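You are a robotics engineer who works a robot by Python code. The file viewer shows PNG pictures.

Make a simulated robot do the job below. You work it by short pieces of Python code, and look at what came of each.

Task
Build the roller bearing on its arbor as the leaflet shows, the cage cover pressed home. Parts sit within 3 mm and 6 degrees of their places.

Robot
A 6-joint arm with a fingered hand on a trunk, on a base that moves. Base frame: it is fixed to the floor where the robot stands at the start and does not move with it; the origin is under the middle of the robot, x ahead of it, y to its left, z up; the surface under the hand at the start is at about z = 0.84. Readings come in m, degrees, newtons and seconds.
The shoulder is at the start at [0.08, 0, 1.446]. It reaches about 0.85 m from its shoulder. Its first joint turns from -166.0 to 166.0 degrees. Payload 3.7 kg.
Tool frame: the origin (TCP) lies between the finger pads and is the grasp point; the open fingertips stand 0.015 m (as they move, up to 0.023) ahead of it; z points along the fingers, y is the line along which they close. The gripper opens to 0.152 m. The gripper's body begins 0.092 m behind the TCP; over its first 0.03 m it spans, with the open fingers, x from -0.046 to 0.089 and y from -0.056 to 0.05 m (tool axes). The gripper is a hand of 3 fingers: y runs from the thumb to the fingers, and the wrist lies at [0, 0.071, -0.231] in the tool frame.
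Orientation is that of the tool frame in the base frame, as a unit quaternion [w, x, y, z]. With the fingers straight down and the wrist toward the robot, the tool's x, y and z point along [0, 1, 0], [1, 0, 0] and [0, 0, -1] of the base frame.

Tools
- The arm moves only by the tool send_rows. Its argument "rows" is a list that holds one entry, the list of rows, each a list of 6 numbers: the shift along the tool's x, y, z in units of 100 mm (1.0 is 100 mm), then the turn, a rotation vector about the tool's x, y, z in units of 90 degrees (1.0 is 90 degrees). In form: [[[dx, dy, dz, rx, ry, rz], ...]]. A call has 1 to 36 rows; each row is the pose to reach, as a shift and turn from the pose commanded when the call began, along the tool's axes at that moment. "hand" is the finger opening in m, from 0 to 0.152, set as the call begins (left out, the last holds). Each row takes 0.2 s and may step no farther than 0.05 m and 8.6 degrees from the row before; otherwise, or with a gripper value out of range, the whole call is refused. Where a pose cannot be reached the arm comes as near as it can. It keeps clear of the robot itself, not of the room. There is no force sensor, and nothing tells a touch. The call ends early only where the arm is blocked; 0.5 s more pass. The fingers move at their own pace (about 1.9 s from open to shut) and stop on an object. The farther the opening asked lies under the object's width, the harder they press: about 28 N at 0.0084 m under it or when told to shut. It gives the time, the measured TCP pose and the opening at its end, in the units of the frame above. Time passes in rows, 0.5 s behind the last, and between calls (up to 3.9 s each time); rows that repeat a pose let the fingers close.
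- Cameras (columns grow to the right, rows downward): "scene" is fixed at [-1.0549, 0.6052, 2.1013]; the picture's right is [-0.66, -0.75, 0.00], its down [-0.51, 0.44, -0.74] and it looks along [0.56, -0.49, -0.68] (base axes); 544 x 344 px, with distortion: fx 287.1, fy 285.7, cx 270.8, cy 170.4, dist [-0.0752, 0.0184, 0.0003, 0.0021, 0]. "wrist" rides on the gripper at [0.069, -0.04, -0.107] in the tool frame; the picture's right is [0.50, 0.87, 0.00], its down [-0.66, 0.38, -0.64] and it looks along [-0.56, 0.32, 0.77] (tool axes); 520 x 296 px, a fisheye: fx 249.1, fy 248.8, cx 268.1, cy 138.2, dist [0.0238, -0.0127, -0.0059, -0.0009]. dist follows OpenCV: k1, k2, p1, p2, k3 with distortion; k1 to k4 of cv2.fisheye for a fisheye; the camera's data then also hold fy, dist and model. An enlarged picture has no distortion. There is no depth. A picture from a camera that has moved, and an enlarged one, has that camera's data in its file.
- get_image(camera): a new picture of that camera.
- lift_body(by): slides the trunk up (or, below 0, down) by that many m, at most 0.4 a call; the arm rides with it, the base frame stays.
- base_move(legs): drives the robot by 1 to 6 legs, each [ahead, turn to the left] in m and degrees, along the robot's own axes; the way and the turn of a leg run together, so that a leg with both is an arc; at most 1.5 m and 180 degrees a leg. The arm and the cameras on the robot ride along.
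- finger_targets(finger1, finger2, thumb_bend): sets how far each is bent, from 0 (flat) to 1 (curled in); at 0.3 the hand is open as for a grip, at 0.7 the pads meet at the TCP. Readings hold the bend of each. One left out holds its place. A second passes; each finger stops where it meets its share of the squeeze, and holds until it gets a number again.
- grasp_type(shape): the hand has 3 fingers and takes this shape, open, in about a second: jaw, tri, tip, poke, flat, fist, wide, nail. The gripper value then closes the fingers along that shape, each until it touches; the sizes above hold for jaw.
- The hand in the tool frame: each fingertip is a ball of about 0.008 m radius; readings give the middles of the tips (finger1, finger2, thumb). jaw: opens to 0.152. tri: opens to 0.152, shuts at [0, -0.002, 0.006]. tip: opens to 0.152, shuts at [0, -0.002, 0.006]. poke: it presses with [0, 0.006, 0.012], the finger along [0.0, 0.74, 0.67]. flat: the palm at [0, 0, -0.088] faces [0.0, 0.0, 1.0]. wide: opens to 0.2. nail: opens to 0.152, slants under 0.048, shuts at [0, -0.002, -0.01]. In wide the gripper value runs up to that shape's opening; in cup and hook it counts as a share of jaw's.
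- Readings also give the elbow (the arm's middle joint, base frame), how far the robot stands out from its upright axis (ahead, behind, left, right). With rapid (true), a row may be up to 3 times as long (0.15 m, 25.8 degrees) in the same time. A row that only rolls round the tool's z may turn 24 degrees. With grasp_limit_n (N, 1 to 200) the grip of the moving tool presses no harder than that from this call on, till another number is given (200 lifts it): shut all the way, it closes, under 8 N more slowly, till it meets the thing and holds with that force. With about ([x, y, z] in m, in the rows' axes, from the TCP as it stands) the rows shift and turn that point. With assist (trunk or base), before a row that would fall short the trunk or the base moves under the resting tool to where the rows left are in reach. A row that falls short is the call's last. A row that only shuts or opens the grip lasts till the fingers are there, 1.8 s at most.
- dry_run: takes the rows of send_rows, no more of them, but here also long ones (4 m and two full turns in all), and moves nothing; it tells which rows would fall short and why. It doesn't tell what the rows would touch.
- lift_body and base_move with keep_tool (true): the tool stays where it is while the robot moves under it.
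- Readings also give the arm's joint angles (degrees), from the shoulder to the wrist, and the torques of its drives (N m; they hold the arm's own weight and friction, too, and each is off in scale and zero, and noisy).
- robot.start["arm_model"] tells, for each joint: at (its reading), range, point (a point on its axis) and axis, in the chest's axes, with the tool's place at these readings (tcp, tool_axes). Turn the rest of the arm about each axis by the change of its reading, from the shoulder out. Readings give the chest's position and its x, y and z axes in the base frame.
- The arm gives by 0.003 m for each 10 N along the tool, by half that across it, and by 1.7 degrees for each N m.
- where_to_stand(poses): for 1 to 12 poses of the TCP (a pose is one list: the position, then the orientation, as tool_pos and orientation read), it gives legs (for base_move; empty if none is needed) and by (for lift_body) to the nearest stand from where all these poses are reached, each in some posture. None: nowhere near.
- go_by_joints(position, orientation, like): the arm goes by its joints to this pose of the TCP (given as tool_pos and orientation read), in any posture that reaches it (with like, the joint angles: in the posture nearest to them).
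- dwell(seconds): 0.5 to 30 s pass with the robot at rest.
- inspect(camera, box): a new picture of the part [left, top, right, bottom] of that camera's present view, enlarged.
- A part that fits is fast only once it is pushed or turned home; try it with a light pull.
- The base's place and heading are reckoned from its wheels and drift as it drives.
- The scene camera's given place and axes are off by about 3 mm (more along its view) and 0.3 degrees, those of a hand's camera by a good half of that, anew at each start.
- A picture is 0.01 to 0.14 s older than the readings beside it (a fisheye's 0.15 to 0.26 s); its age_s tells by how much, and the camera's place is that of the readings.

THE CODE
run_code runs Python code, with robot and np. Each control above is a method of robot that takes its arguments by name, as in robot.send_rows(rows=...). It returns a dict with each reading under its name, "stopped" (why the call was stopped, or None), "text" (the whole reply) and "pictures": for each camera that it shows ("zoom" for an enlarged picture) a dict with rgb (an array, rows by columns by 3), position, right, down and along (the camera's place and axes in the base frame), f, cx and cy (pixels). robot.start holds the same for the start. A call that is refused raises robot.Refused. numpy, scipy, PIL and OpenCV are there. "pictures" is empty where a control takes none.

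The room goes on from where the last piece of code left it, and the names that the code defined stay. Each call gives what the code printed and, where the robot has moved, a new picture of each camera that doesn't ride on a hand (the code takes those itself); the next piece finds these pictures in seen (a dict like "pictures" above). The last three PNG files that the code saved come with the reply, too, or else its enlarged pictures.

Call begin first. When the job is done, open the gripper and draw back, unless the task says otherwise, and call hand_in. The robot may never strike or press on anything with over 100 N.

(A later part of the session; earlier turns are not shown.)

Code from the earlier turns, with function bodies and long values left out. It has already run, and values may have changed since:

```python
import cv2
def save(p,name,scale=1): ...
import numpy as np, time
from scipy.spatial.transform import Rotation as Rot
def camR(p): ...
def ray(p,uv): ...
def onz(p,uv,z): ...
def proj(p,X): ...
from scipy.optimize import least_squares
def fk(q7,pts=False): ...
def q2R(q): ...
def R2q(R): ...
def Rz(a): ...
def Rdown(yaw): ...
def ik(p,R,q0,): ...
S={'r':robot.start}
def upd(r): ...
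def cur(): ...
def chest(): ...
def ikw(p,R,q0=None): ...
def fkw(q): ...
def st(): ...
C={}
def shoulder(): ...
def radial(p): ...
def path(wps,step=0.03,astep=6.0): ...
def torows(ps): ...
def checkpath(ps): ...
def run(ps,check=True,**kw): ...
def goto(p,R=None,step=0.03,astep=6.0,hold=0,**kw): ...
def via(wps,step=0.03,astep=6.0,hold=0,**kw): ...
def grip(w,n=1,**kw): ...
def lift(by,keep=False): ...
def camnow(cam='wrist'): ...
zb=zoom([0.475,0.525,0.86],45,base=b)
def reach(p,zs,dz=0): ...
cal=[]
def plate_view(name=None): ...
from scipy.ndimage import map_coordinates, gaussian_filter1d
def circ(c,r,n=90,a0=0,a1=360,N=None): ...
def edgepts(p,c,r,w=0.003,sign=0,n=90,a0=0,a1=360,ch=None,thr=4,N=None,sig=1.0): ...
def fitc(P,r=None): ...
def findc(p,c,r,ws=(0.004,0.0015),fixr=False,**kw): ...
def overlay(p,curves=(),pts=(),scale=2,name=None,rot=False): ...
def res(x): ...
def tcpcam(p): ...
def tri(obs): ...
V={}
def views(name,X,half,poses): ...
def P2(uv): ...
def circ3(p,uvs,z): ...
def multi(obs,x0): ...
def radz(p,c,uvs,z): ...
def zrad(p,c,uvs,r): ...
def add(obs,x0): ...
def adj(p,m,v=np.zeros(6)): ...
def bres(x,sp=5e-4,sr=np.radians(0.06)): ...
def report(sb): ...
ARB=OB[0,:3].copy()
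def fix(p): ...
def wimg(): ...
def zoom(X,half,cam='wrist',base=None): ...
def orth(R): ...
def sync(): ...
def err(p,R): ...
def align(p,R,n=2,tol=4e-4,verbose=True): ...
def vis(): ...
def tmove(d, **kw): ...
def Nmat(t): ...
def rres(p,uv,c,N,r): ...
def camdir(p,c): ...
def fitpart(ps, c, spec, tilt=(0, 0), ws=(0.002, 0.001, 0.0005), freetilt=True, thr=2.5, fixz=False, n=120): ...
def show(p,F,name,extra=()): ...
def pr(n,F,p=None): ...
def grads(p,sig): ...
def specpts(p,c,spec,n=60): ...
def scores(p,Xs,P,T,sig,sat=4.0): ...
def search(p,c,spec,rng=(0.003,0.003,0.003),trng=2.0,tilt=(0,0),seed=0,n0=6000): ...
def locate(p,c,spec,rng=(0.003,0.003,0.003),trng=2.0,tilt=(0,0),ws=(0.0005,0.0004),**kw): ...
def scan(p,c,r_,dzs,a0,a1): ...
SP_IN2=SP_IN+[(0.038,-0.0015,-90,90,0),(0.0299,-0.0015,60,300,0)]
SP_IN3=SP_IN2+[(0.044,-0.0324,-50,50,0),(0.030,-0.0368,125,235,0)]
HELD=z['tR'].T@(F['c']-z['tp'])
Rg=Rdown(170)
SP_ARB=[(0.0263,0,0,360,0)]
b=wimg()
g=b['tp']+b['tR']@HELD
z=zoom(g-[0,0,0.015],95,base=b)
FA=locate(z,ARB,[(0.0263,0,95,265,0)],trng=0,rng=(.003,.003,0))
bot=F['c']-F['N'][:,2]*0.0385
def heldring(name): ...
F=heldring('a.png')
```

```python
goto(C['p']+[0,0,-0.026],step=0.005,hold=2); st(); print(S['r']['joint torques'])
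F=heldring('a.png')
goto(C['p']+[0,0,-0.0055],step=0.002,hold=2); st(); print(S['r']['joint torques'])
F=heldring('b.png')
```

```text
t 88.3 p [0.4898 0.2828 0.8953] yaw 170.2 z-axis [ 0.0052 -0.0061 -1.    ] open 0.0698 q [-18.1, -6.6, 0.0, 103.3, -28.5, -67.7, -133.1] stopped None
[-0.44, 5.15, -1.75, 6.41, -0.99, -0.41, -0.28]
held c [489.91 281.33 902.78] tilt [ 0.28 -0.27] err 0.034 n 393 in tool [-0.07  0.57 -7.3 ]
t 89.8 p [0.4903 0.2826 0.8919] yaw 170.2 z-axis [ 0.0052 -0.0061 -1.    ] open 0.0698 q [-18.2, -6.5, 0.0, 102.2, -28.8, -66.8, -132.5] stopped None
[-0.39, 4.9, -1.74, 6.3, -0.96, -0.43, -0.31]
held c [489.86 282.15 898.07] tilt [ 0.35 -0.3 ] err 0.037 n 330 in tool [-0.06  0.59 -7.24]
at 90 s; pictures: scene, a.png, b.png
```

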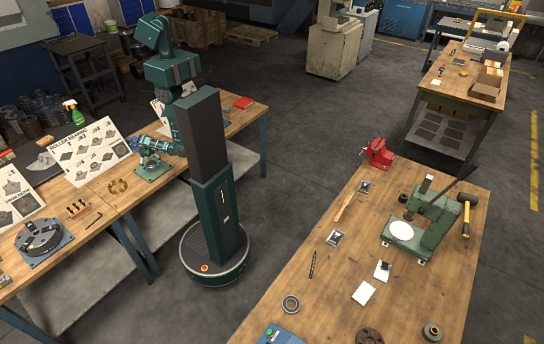

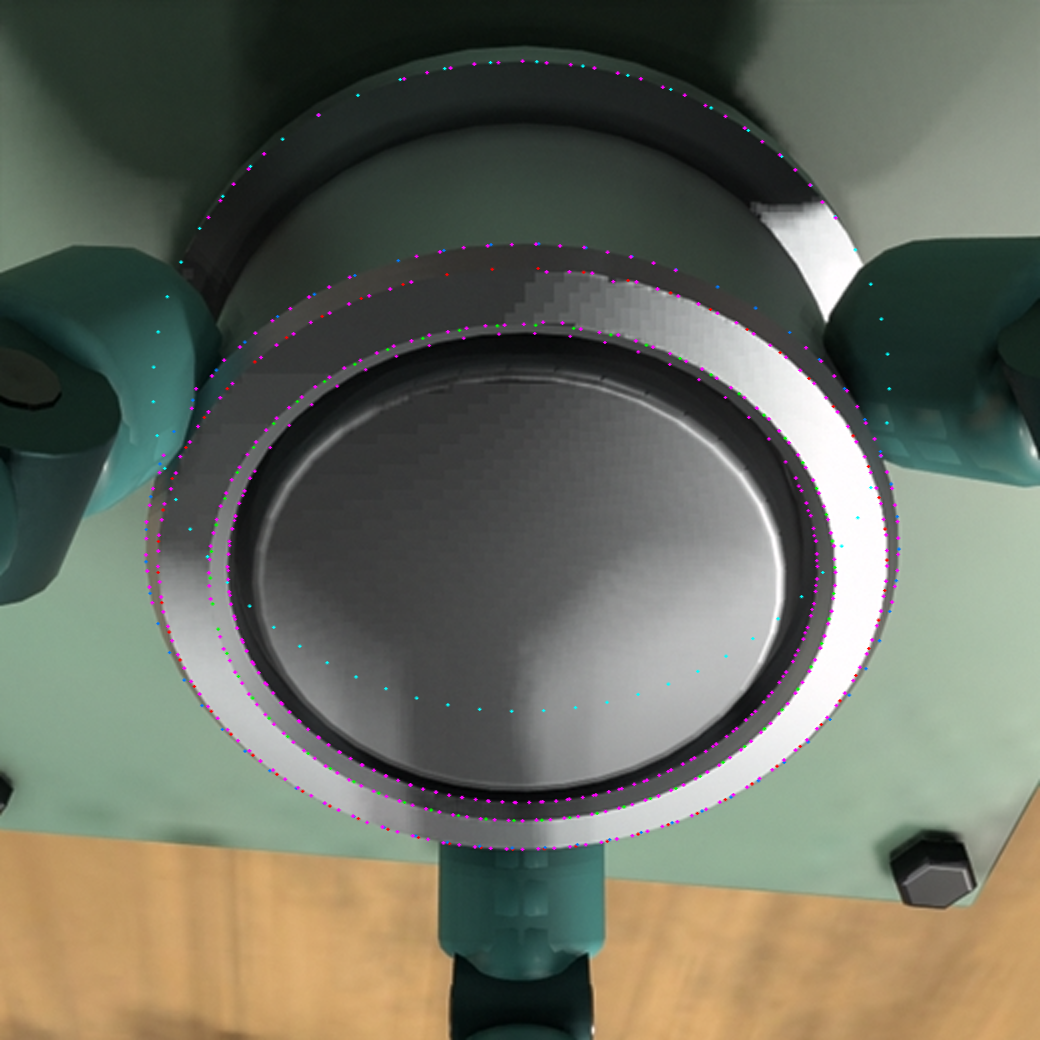

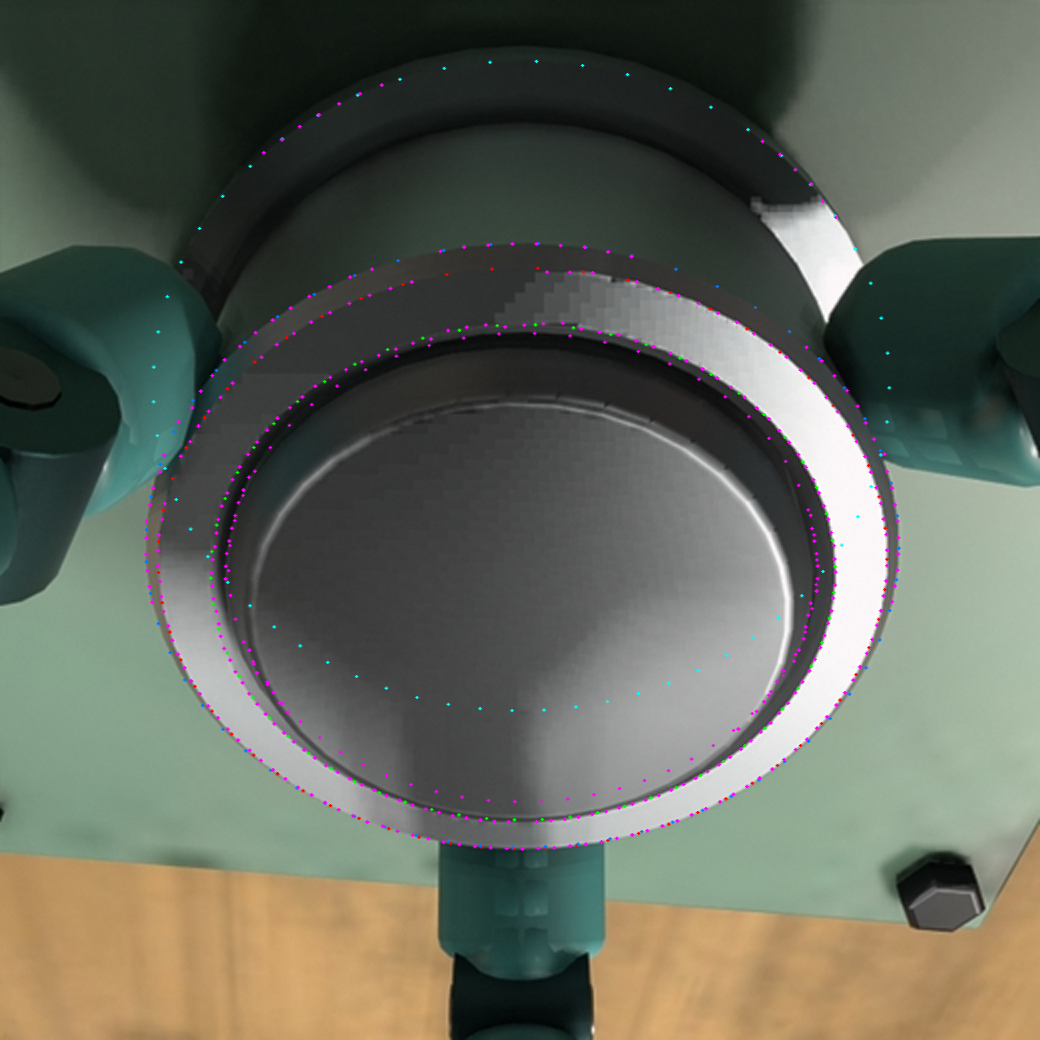

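```python
goto(C['p']+[0,0,-0.002],step=0.001,hold=2); st(); print(S['r']['joint torques'])
F=heldring('a.png')
grip(0.10,n=2); 
goto(C['p']+[0.008,-0.012,0.06],step=0.015,hold=2)
b=wimg(); z=zoom(ARB-[0,0,0.015],75,base=b)
FA=locate(z,ARB,SP_ARB,trng=0); pr('arbor',FA)
F=locate(z,ARB-[0,0,0.006],[(0.0365,0,0,360,0),(0.0314,0,-120,120,0),(0.038,-0.0015,-90,90,0),(0.044,-0.0324,-80,80,0)],trng=1); pr('ring',F); show(z,F,'b.png',FA['curves']);
```

```text
t 91.1 p [0.4904 0.2834 0.8902] yaw 170.2 z-axis [ 0.0052 -0.0061 -1.    ] open 0.0698 q [-18.2, -6.5, 0.0, 102.0, -28.8, -66.7, -132.4] stopped None
[-0.39, 4.9, -1.75, 6.33, -1.0, -0.45, -0.3]
held c [489.67 282.57 896.49] tilt [ 0.27 -0.25] err 0.039 n 325 in tool [-0.05  0.58 -7.22]
arbor c [491.18 281.84 905.2 ] tilt [-0.  0.] err 0.067 n 114
ring c [490.56 282.67 896.92] tilt [0.02 0.18] err 0.022 n 282
at 94 s; pictures: scene, a.png, b.png
```

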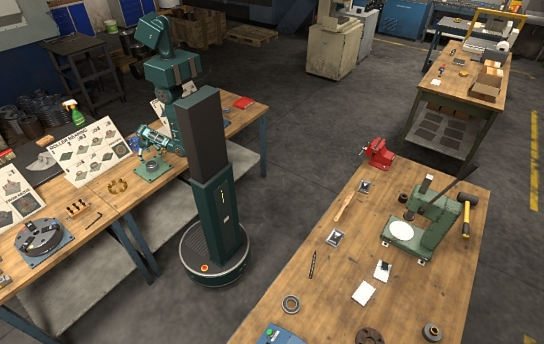

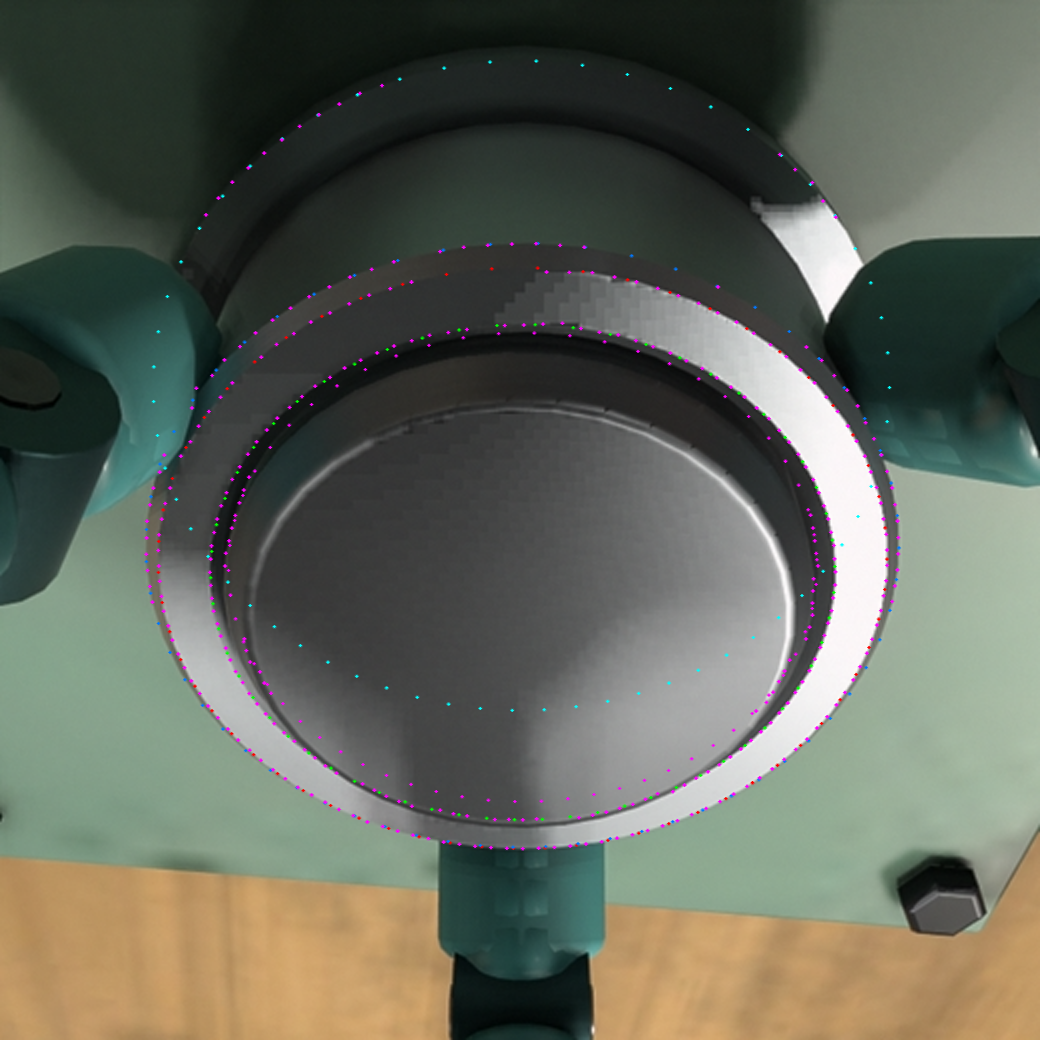

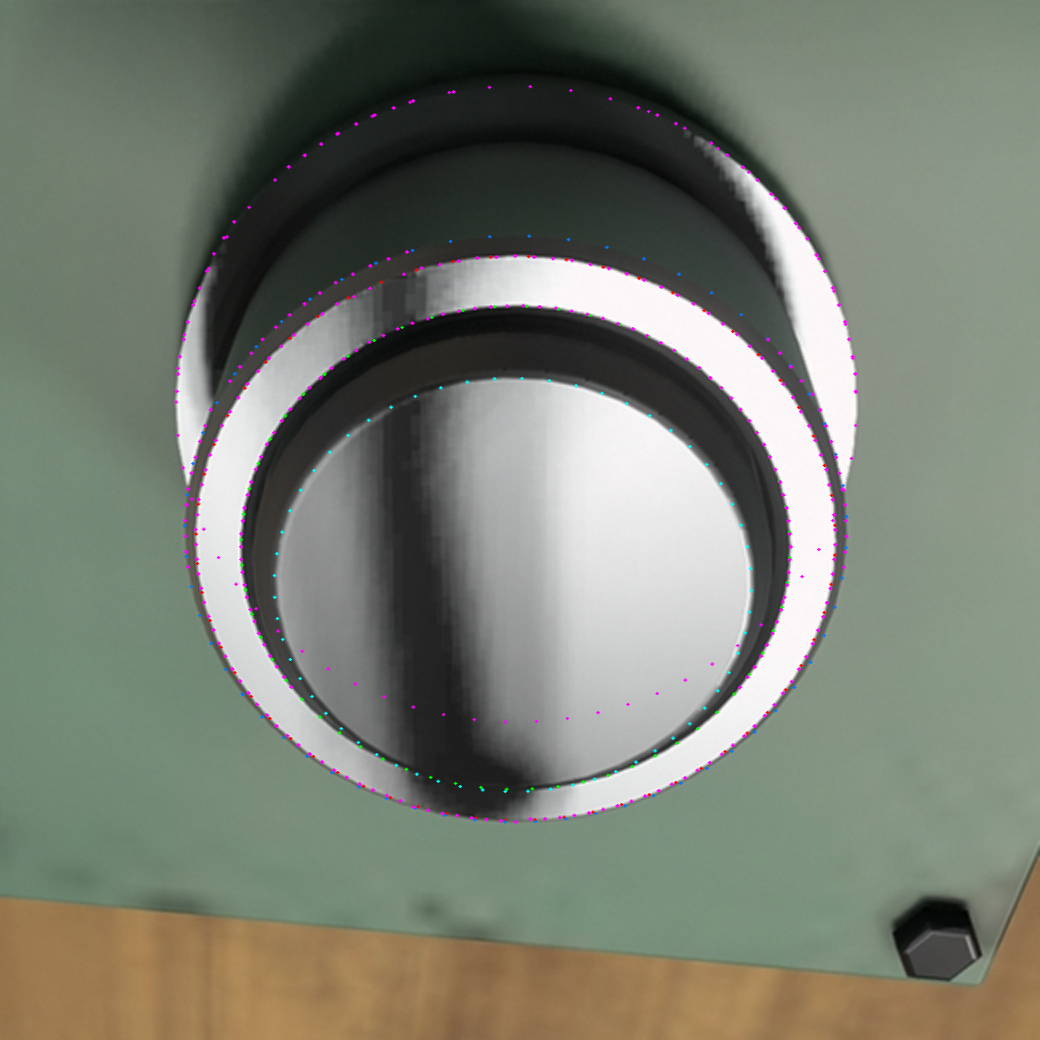

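```python
RING=np.array([0.4902,0.2824,0.8970])
g0,g1=[fix(p) for p in V['cage']]; gb=fix(zb)
def cage_model(ri=0.0448,ro=0.0558,Rp=0.0504,rp=0.0142,hb=-0.0245,k=6,parts='tb'):
    P=[];T=[]
    def arc(c,r_,a0,a1,zv,n):
        t=np.linspace(a0,a1,n+2)[1:-1]; P.append(np.c_[c[0]+r_*np.cos(t),c[1]+r_*np.sin(t),zv+0*t]); T.append(np.c_[-np.sin(t),np.cos(t),0*t])
    def half(r_,q): return np.arccos((r_*r_+Rp*Rp-q*q)/(2*r_*Rp))
    for i in range(8):
        a=i*np.pi/4; c=Rp*np.array([np.cos(a),np.sin(a)])   # pocket i
        if 't' in parts:
            for r_ in (ri,ro):
                h=half(r_,rp); arc((0,0),r_,a+h,a+np.pi/4-h,0,k)
            b0=np.arccos((ro*ro-Rp*Rp-rp*rp)/(2*Rp*rp)); b1=np.arccos((ri*ri-Rp*Rp-rp*rp)/(2*Rp*rp))
            arc(c,rp,a+b0,a+b1,0,k); arc(c,rp,a-b1,a-b0,0,k)
        if 'b' in parts:
            for r_ in (ri,ro):
                h=half(r_,rp-0.0014); arc((0,0),r_,a-h,a+h,hb,k)
    return np.vstack(P),np.vstack(T)
def pose6(x): return Nmat(x[3:5])@Rz(np.degrees(x[5]))
def scores6(p,Xs,P,T,sig,sat=4.0):
    gx,gy=grads(p,sig); H,W=gx.shape[:2]
    Ns=(Rot.from_rotvec(np.c_[Xs[:,3:5],np.zeros(len(Xs))])*Rot.from_rotvec(np.c_[np.zeros((len(Xs),2)),Xs[:,5]])).as_matrix()
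    W1=np.einsum('kij,nj->kni',Ns,P)+Xs[:,None,:3]
    u=proj(p,W1.reshape(-1,3)).reshape(len(Xs),-1,2)
    t=proj(p,W1[0]+T@Ns[0].T*1e-4)-u[0]; t/=np.linalg.norm(t,axis=1,keepdims=True)
    iu=np.round(u[...,0]).astype(int); iv=np.round(u[...,1]).astype(int)
    ok=(iu>=0)&(iu<W)&(iv>=0)&(iv<H); iu=iu.clip(0,W-1); iv=iv.clip(0,H-1)
    g=np.sqrt(((gx[iv,iu]*t[None,:,1,None]-gy[iv,iu]*t[None,:,0,None])**2).mean(-1))
    return (np.tanh(g/sat)*ok).mean(1)
def search6(p,x0,P,T,sc,seed=0,n0=5000,sat=6.0):
    rs=np.random.default_rng(seed); x0=np.array(x0,float); sc=np.array(sc,float)
    Xs=x0+rs.uniform(-1,1,(n0,6))*sc; Xs[0]=x0
    for sig,k,f in [(2.0,50,0.25),(2.0,30,0.15),(1.5,20,0.1),(1.5,15,0.07),(1.0,10,0.04),(1.0,6,0.025),(1.0,5,0.015),(1.0,1,0)]:
        s=scores6(p,Xs,P,T,sig,sat); o=np.argsort(-s)[:k]; B=Xs[o]
        if k==1: return B[0],s[o[0]]
        Xs=np.vstack([B,B[rs.integers(0,k,1000)]+rs.normal(size=(1000,6))*sc*f*rs.uniform(0.2,1,(1000,1))])
        Xs=np.clip(Xs,x0-1.3*sc,x0+1.3*sc)
def pts6(x,P): return P@pose6(x).T+x[:3]
d=onz(g0,P2([(474,848),(520,205)]),0.875); print(d, np.degrees(np.arctan2(*(d[0]-d[1])[[1,0]])))
a0=np.arctan2(*(d[0]-d[1])[[1,0]])-np.pi/8
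CP,CT=cage_model()
XC=[]
for p,n in ((g0,'a.png'),(g1,'b.png'),(gb,'c.png')):
    x,s=search6(p,[0.4755,0.5245,0.875,0,0,a0],CP,CT,[.003,.003,.003,0,0,np.radians(3)]); print(x[:3]*1e3,np.degrees(x[5]),s); XC.append(x)
    overlay(p,[pts6(x,CP)],name=n)
```

```text
[[0.4695 0.5754 0.875 ]
 [0.4792 0.4744 0.875 ]] 95.52816445387843
[474.6543 524.1753 876.6744] 73.14965847859038 0.8739430883753767
[476.243  524.52   876.6167] 73.0222381407826 0.8828839194517129
[473.6346 524.5801 876.8836] 73.24115559324224 0.711328814401099
at 94 s; pictures: a.png, b.png, c.png
```

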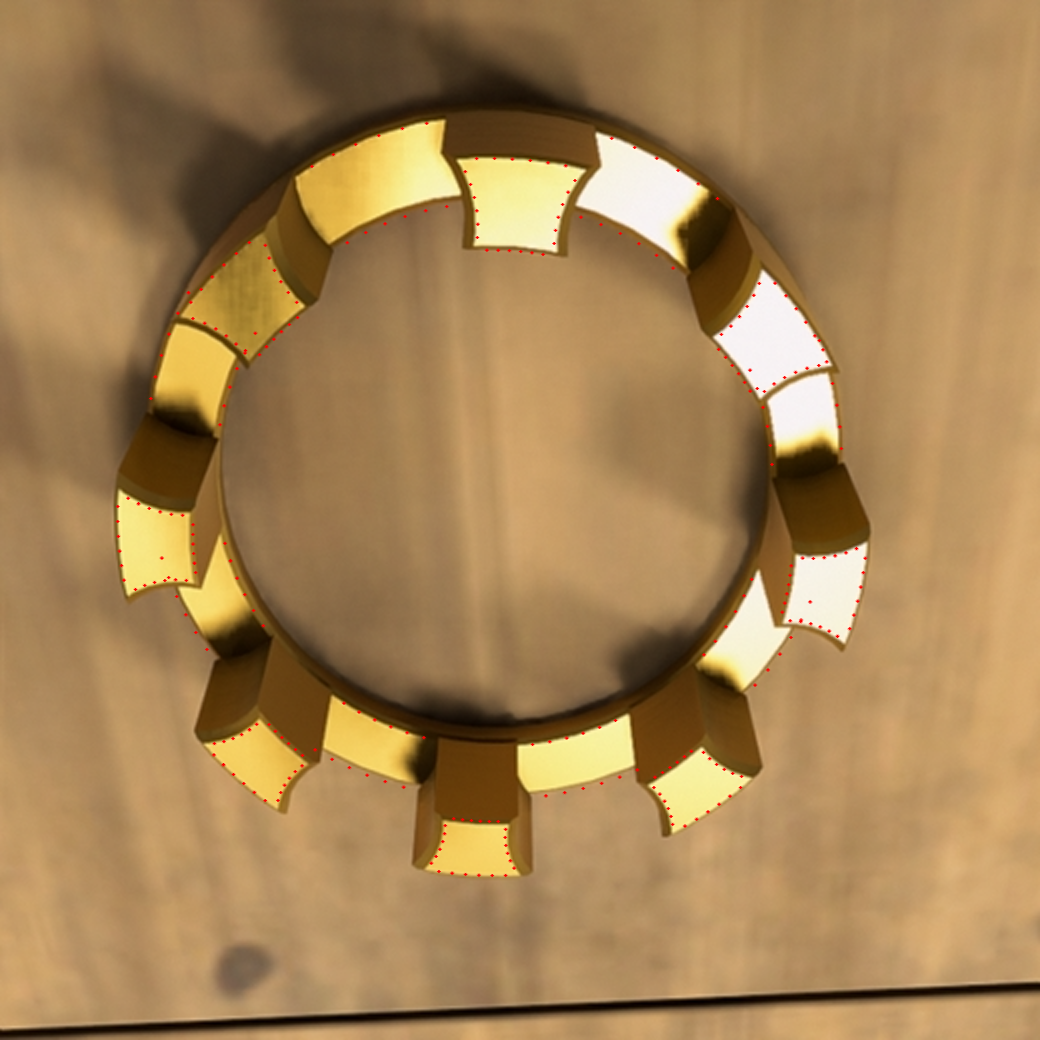

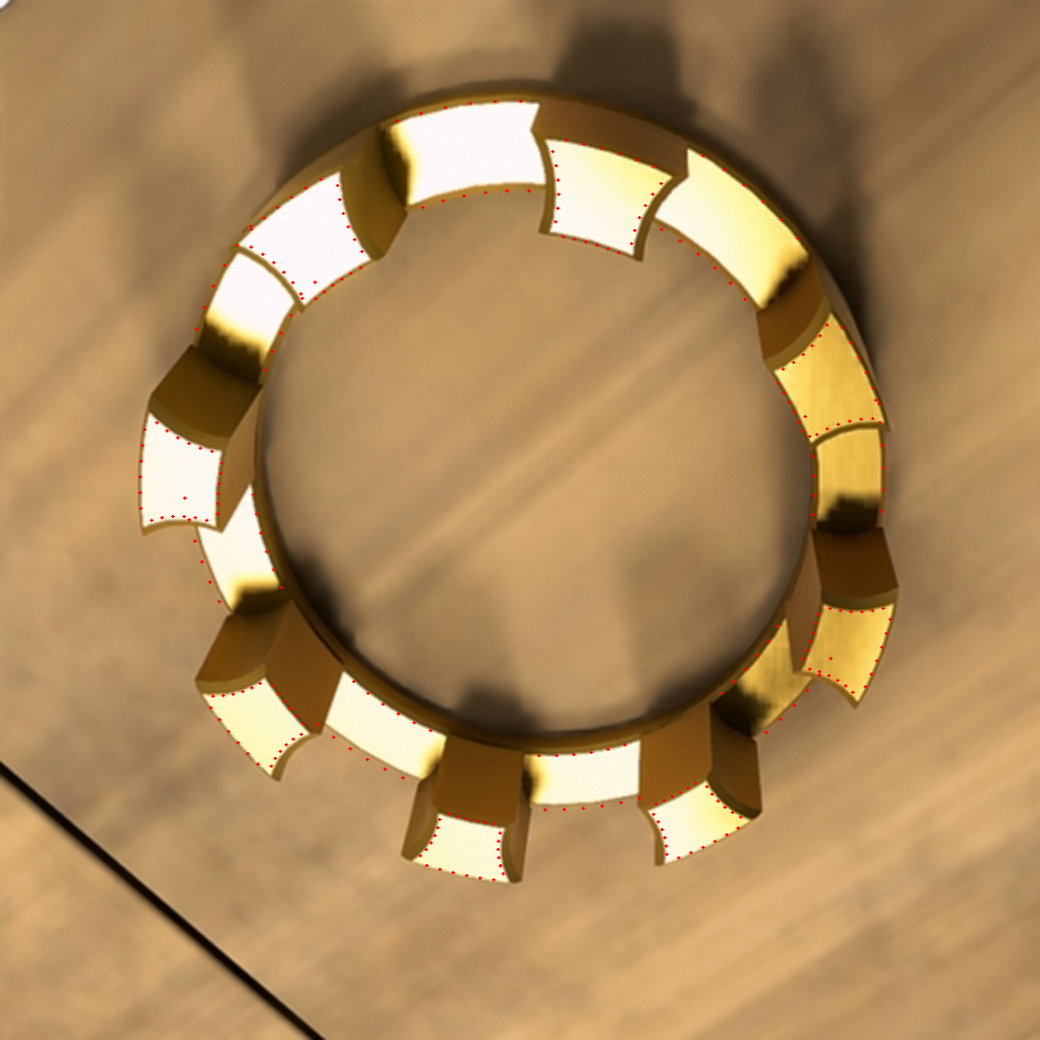

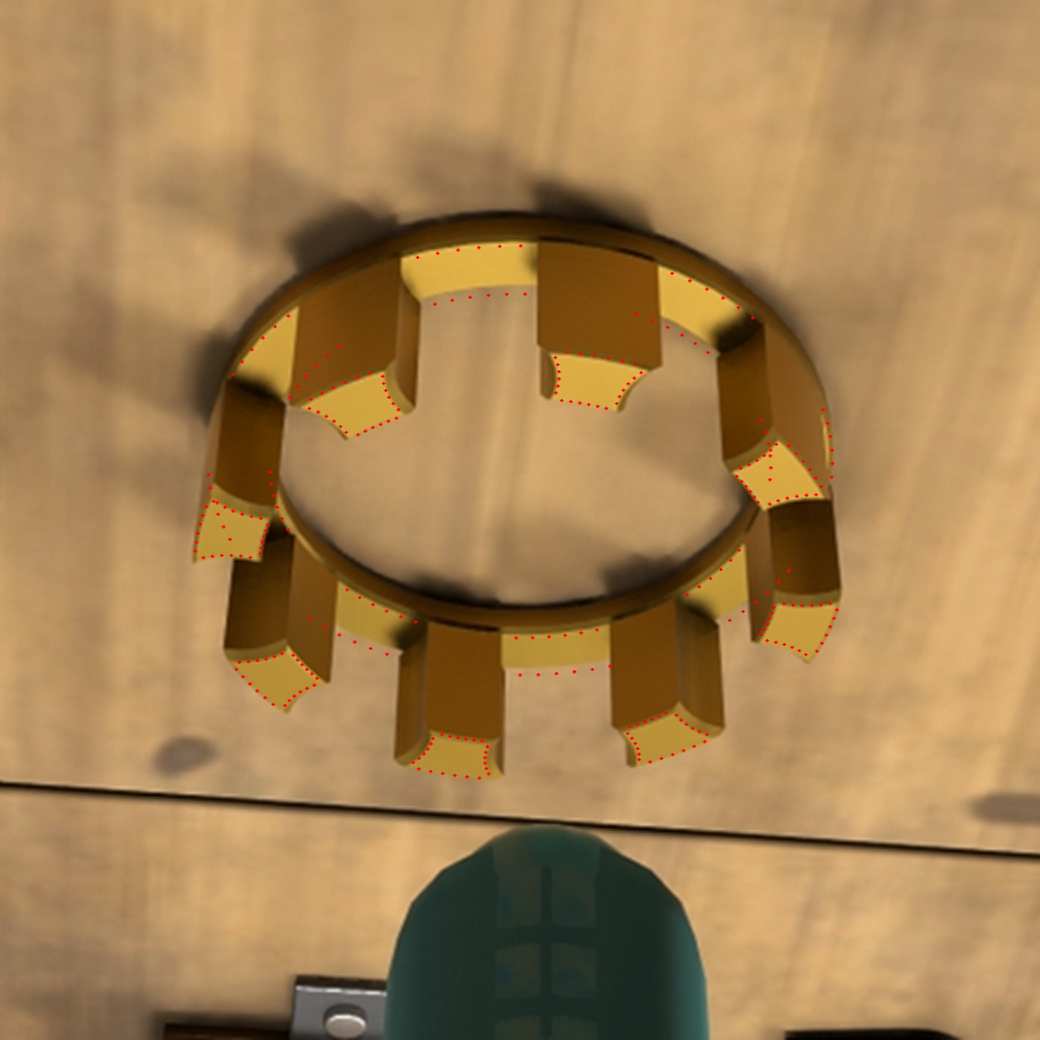

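```python
def edges_n(p,W1,Tw,w=2.5,thr=3):
    u=proj(p,W1); t=proj(p,W1+Tw*1e-4)-u; t/=np.linalg.norm(t,axis=1,keepdims=True); nrm=np.c_[t[:,1],-t[:,0]]
    gx,gy=grads(p,1.0); H,W=gx.shape[:2]; s=np.linspace(-w,w,int(8*w)+1)
    U=u[:,None,:]+s[None,:,None]*nrm[:,None,:]
    g=0
    for i in range(3):
        a=map_coordinates(gx[...,i],[U[...,1],U[...,0]],order=2,mode='nearest'); b_=map_coordinates(gy[...,i],[U[...,1],U[...,0]],order=2,mode='nearest')
        g=g+(a*nrm[:,None,0]+b_*nrm[:,None,1])**2
    g=np.sqrt(g/3); k=g.argmax(1)
    ok=(k>0)&(k<len(s)-1)&(g.max(1)>thr)&(u[:,0]>3)&(u[:,0]<W-4)&(u[:,1]>3)&(u[:,1]<H-4)
    return u+s[k][:,None]*nrm,nrm,ok
def refine6(p,x,P,T,free=(0,1,2,3,4,5),ws=(2.5,1.5)):
    x=np.array(x,float); free=list(free)
    for w in ws:
        e,nrm,ok=edges_n(p,pts6(x,P),T@pose6(x).T,w)
        def f(y):
            xx=x.copy(); xx[free]=y; return ((proj(p,pts6(xx,P[ok]))-e[ok])*nrm[ok]).sum(1)
        s=least_squares(f,x[free],loss='cauchy',f_scale=0.4,x_scale=np.array([1,1,1,20,20,20.])[free]*1e-3); x[free]=s.x
    return x,np.median(np.abs(s.fun)),ok.mean()
par=np.array([0.0448,0.0558,0.0504,0.0137,-0.0265]); Xs=np.array(XC); G=(g0,g1,gb)
for w in (3,2,1.5):
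    P,T=cage_model(*par); ED=[edges_n(p,pts6(x,P),T@pose6(x).T,w) for p,x in zip(G,Xs)]
    def f(y):
        P,T=cage_model(*y[:5]); out=[]
        for i,(p,(e,nrm,ok)) in enumerate(zip(G,ED)):
            x=np.r_[y[5+4*i:8+4*i],0,0,y[8+4*i]]; out.append(((proj(p,pts6(x,P[ok]))-e[ok])*nrm[ok]).sum(1))
        Z=y[5:].reshape(3,4)[:,:3]; out.append(((Z-Z.mean(0))/0.003).ravel()); out.append([(Z[:,2].mean()+y[4]-0.8502)/0.001])
        return np.concatenate(out)
    s=least_squares(f,np.r_[par,Xs[:,[0,1,2,5]].ravel()],loss='cauchy',f_scale=0.5,x_scale=1e-3)
    par=s.x[:5]; Xs[:,[0,1,2,5]]=s.x[5:].reshape(3,4); print(par*1e3,np.median(np.abs(s.fun)))
print(Xs[:,:3]*1e3,np.degrees(Xs[:,5]))
CPAR=par.copy(); CP,CT=cage_model(*CPAR)
overlay(gb,[pts6(Xs[2],CP),circ(Xs[2][:3]+[0,0,CPAR[4]-0.006],CPAR[1])],name='a.png');
print(scan(gb,Xs[2][:3],CPAR[1],np.arange(-0.04,-0.028,0.0001),-60,60),scan(gb,Xs[2][:3],CPAR[0],np.arange(-0.04,-0.028,0.0001),130,230))
```

```text
[ 45.3122  55.6956  50.4607  13.8233 -26.2687] 0.24097766839166396
[ 45.3377  55.7011  50.474   13.8285 -26.257 ] 0.25346889862942845
[ 45.3398  55.6897  50.4712  13.8289 -26.2493] 0.2543677249096696
[[474.6617 524.021  877.0204]
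 [476.0232 524.5854 876.3433]
 [473.383  525.713  876.2674]] [73.136  73.0406 73.1023]
[(np.float64(-34.2), np.float64(0.6)), (np.float64(-34.0), np.float64(0.6)), (np.float64(-33.4), np.float64(0.56)), (np.float64(-32.4), np.float64(0.41))] [(np.float64(-33.7), np.float64(0.74)), (np.float64(-32.1), np.float64(0.48)), (np.float64(-31.9), np.float64(0.48)), (np.float64(-37.8), np.float64(0.25))]
at 94 s; pictures: a.png
```

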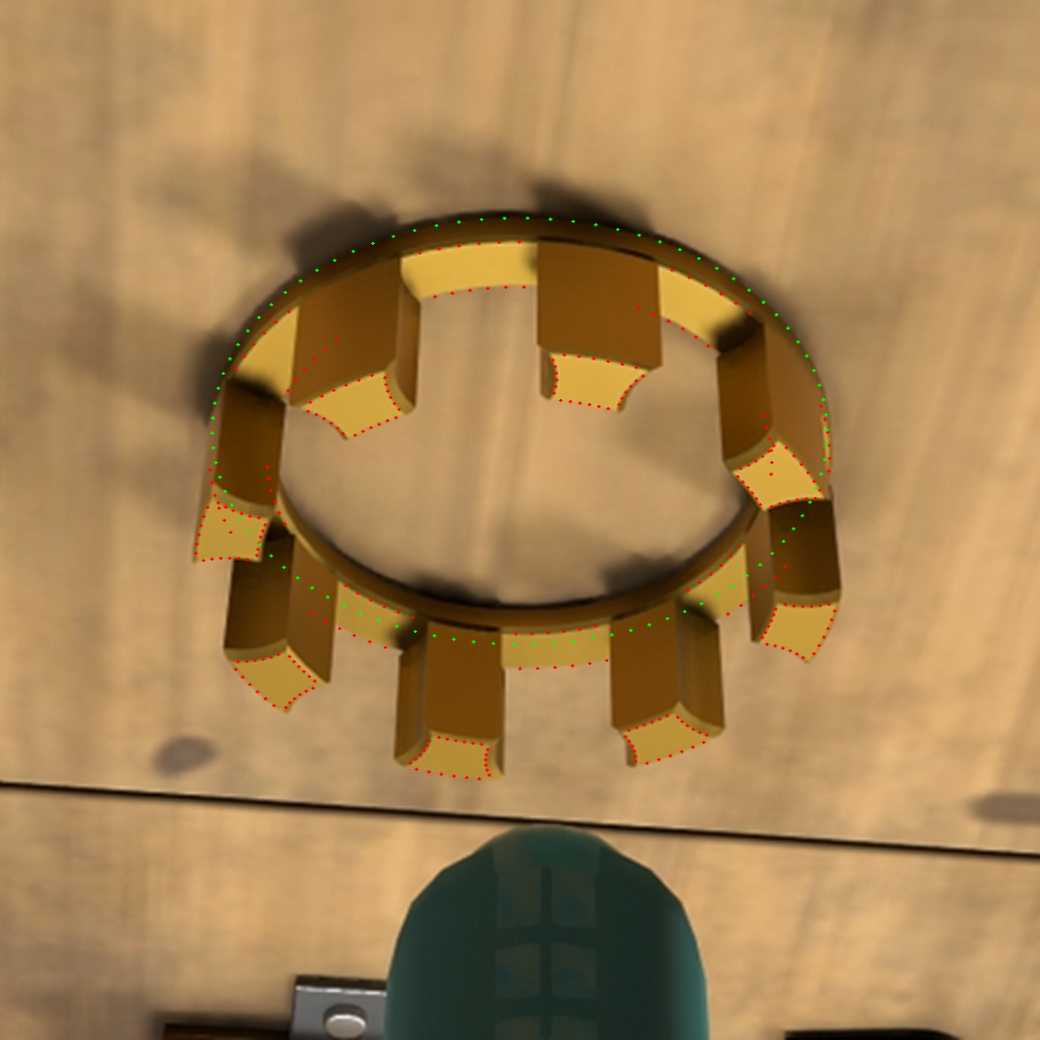

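```python
CAGE=np.array([0.4750,0.5246,0.8764])
via([((0.52,0.33,1.0),Rdown(150)),((0.56,0.42,1.04),Rdown(140))],hold=2,hand=0.14); st()
b=wimg(); save(b,'a.png',2)
```

```text
t 96.6 p [0.5575 0.4201 1.0418] yaw 140.6 z-axis [ 0.0071 -0.0011 -1.    ] open 0.1407 q [-31.1, 26.6, 0.0, 90.4, -42.6, -107.4, -111.2] stopped None
at 97 s; pictures: scene, a.png
```

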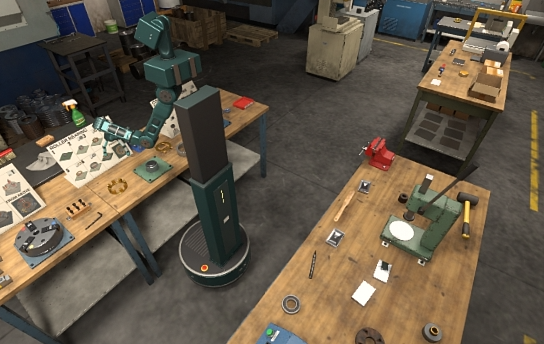

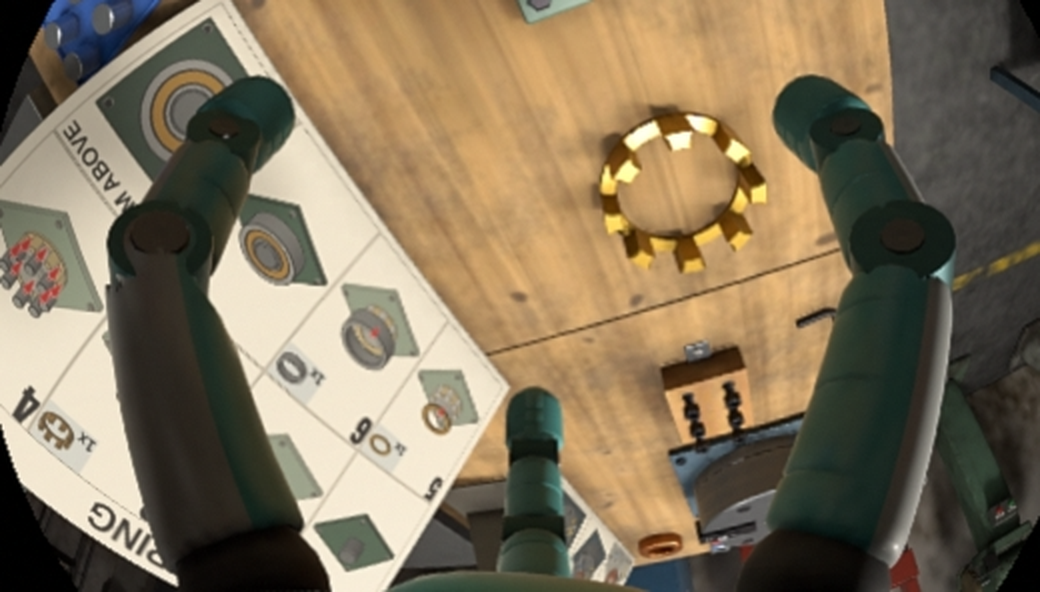

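```python
def zbox(box): return fix(robot.inspect(camera='wrist',box=box)['pictures']['zoom'])
l4=zbox([0,95,60,165]); save(l4,'a.png',2)
l5=zbox([200,178,250,226]); save(l5,'b.png',2)
l6=zbox([160,136,216,192]); save(l6,'c.png',2)
```

```text
at 97 s; pictures: a.png, b.png, c.png
```

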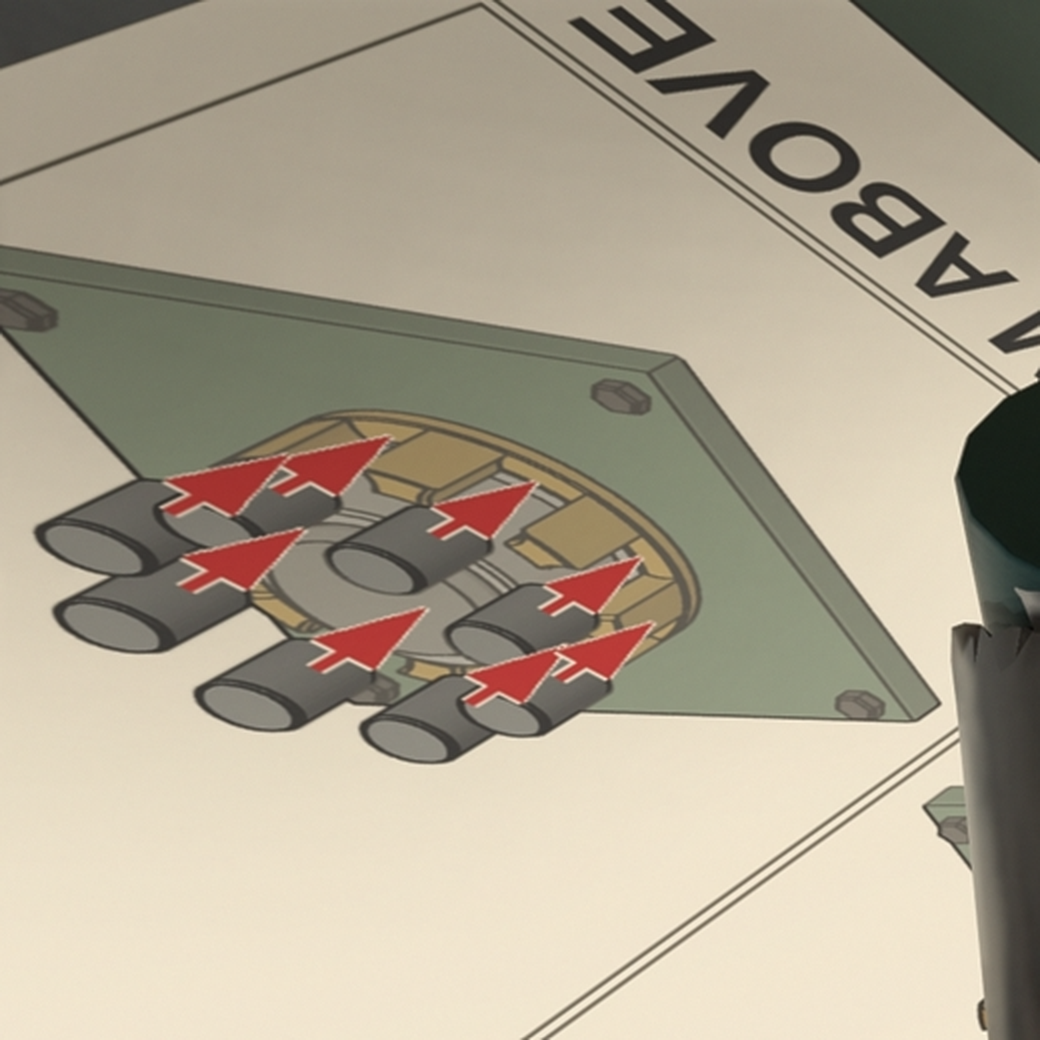

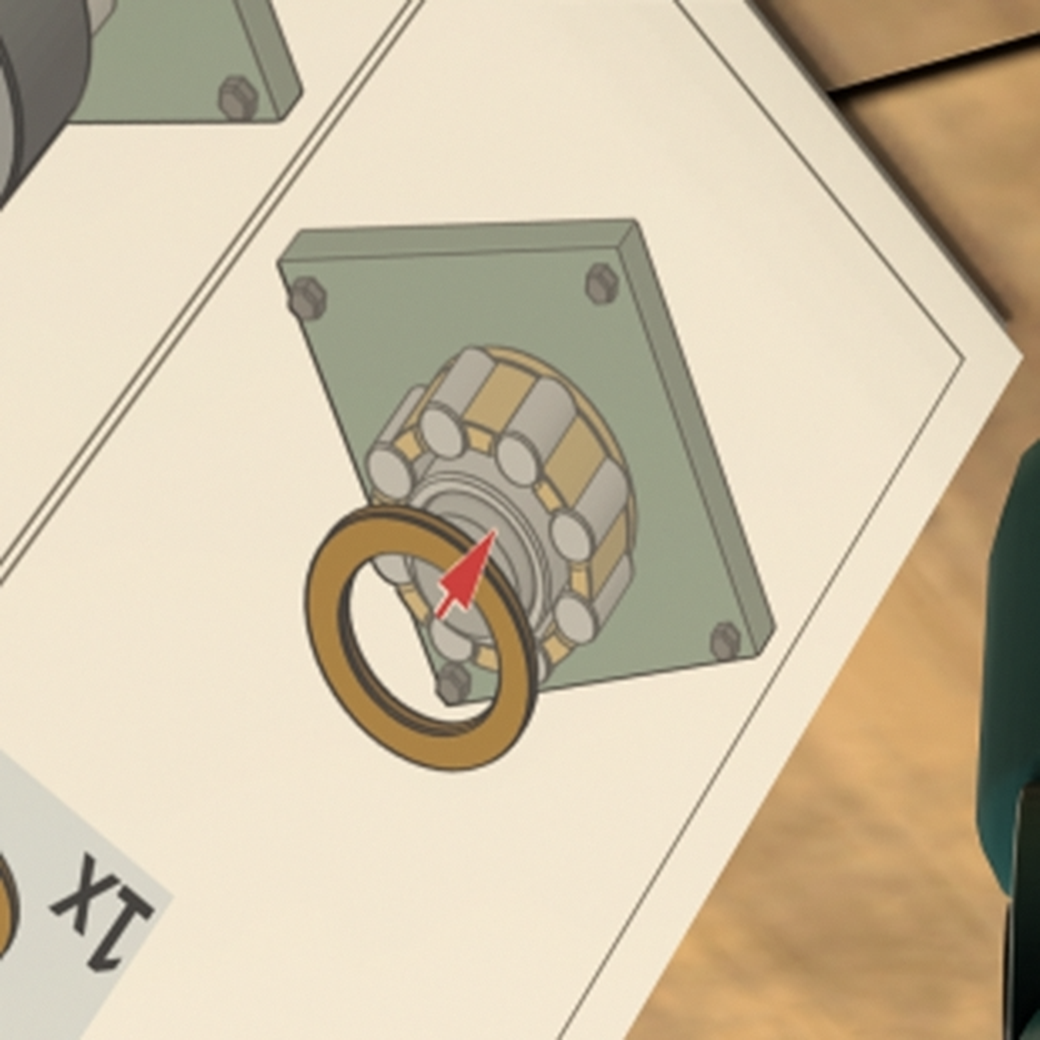

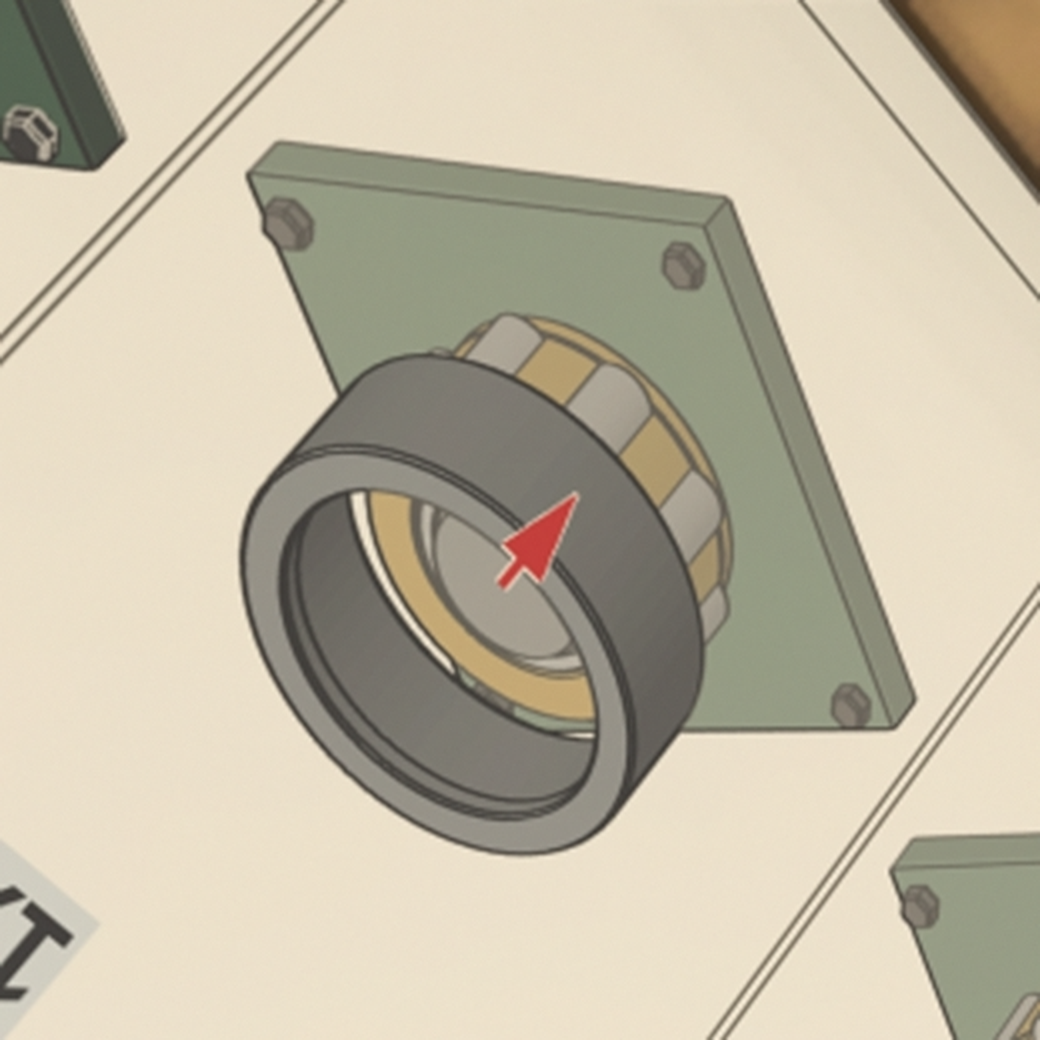

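```python
src=np.float32([(303,303),(598,287),(722,644),(450,687)]); dst=np.float32([(-1,-1),(1,-1),(1,1),(-1,1)])*0.0805
Hm=cv2.getPerspectiveTransform(src,dst)
q=cv2.perspectiveTransform(np.float32([[(389,474),(441,432),(517,459),(571,536),(574,620)]]),Hm)[0]
c,rr,e=fitc(q); print(c,rr,np.degrees(np.arctan2(q[:,1]-c[1],q[:,0]-c[0])))
print(np.degrees(np.arctan2(*np.diff(q,axis=0).T[::-1])))
```

```text
[-0.0344  0.0244] 0.04938198928130583 [-136.1566  -90.5977  -45.1856   -0.1916   46.4939]
[-23.1983  21.7501  67.5856 113.0948]
at 97 s; pictures: none, as the robot has not moved
```

```python
def cagefit(p,x0,rng=0.003,zr=0.003,tr=0.0,ar=3,P=None,T=None):
    P=CP if P is None else P; T=CT if T is None else T
    x,s=search6(p,x0,P,T,[rng,rng,zr,np.radians(tr),np.radians(tr),np.radians(ar)])
    free=[0,1,5]+([2] if zr>0 else [])+([3,4] if tr>0 else [])
    x,e,ok=refine6(p,x,P,T,free)
    print('cage',(x[:3]*1e3).round(2),'tilt',np.degrees(x[3:5]).round(2),'ang %.2f score %.2f err %.2f ok %.2f'%(np.degrees(x[5]),s,e,ok),'in tool',(p['tR'].T@(x[:3]-p['tp'])*1e3).round(2))
    return x
Rg=Rdown(185.6)
goto(CAGE+[0,0,0.045],Rg,hold=3,hand=0.135); st()
b=wimg(); z=zoom(CAGE-[0,0,0.01],105,base=b)
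x=cagefit(z,[*CAGE,0,0,np.radians(28.1)]); overlay(z,[pts6(x,CP)],name='a.png')
print('yaw',np.degrees(np.arctan2(z['tR'][1,1],z['tR'][0,1])))
```

```text
t 98.9 p [0.4723 0.5239 0.9231] yaw -174.2 z-axis [ 0.0028  0.0001 -1.    ] open 0.1329 q [-46.4, 20.6, 0.0, 74.0, -33.9, -72.6, -120.5] stopped None
cage [474.53 524.82 875.75] tilt [0. 0.] ang 27.99 score 0.90 err 0.25 ok 0.90 in tool [ 0.32 -2.34 46.15]
yaw -174.35530917707007
at 99 s; pictures: scene, a.png
```

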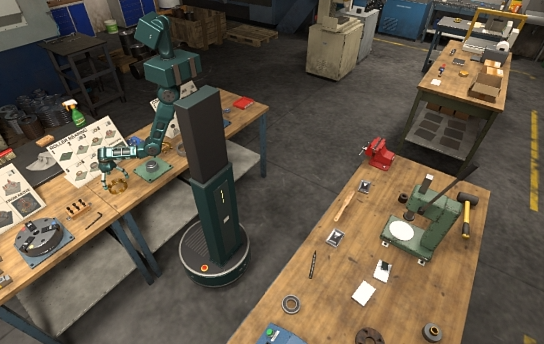

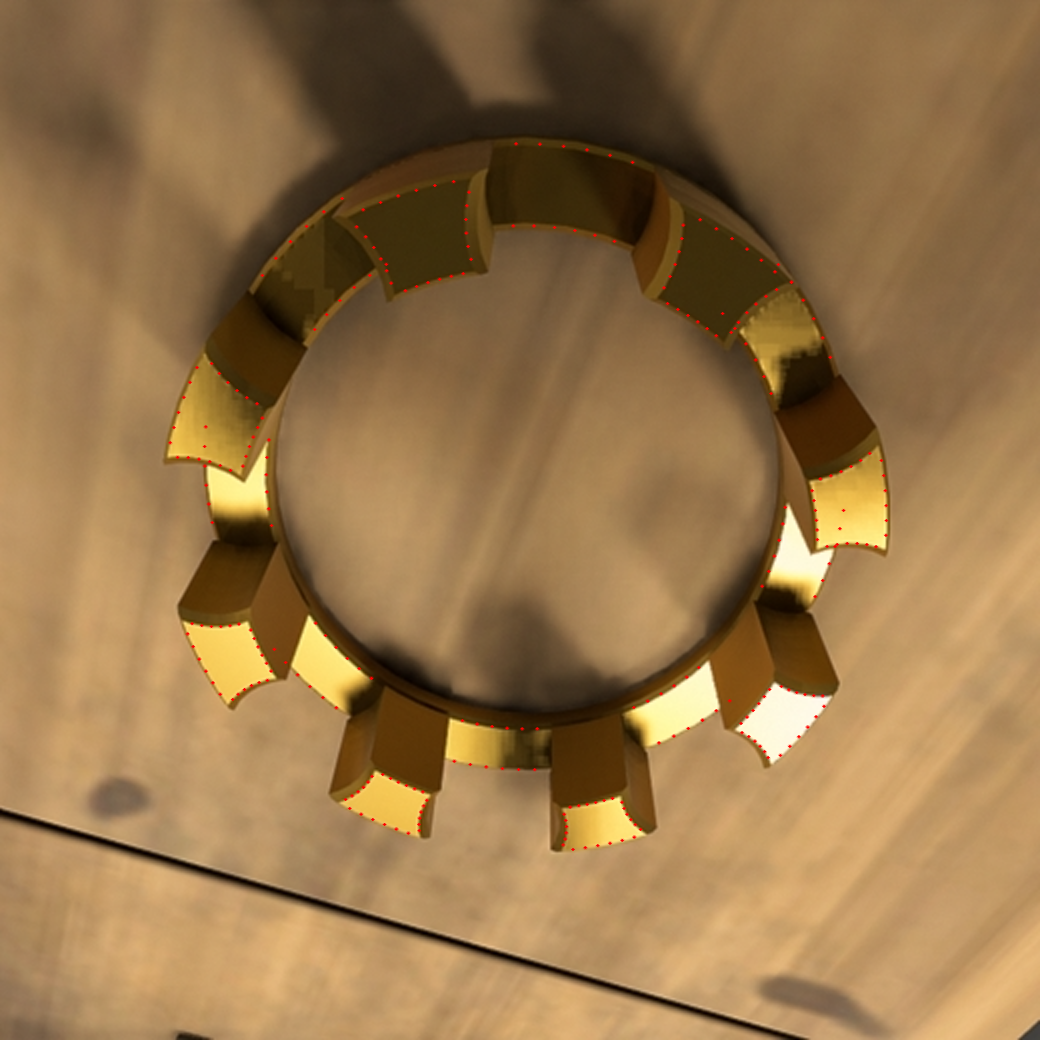

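```python
tmove([0.0004,-0.0028,0.025],step=0.012)
tmove([0,0,0.026],step=0.008,hold=2); st()
r=grip(0.09,n=2,grasp_limit_n=20); print(r['opening'],r['fingertips'])
b=wimg(); save(b,'a.png',2)
goto(C['p']+[0,0,0.012],step=0.004,hold=2); print(S['r']['opening'],S['r']['fingertips'])
b=wimg(); g=b['tp']+[0,0,0.005]; z=zoom(g-[0,0,0.005],120,base=b)
x=cagefit(z,[*g,0,0,np.radians(28.1)],tr=2,rng=0.004); overlay(z,[pts6(x,CP)],name='b.png');
```

```text
t 101.3 p [0.4756 0.5242 0.8701] yaw -174.2 z-axis [ 0.0028  0.0001 -1.    ] open 0.1329 q [-45.8, 22.5, 0.0, 59.8, -36.8, -62.1, -113.1] stopped None
0.0648 [[0.0234, 0.0132, 0.0013], [-0.0245, 0.0142, 0.0026], [0.0002, -0.0452, 0.0055]]
0.0794 [[0.0371, 0.0208, 0.0055], [-0.0365, 0.0204, 0.006], [0.0002, -0.0539, 0.0061]]
cage [473.14 521.18 888.76] tilt [ 1.49 -0.95] ang 30.04 score 0.30 err 0.40 ok 0.15 in tool [ 3.33  1.92 -7.58]
at 105 s; pictures: scene, a.png, b.png
```

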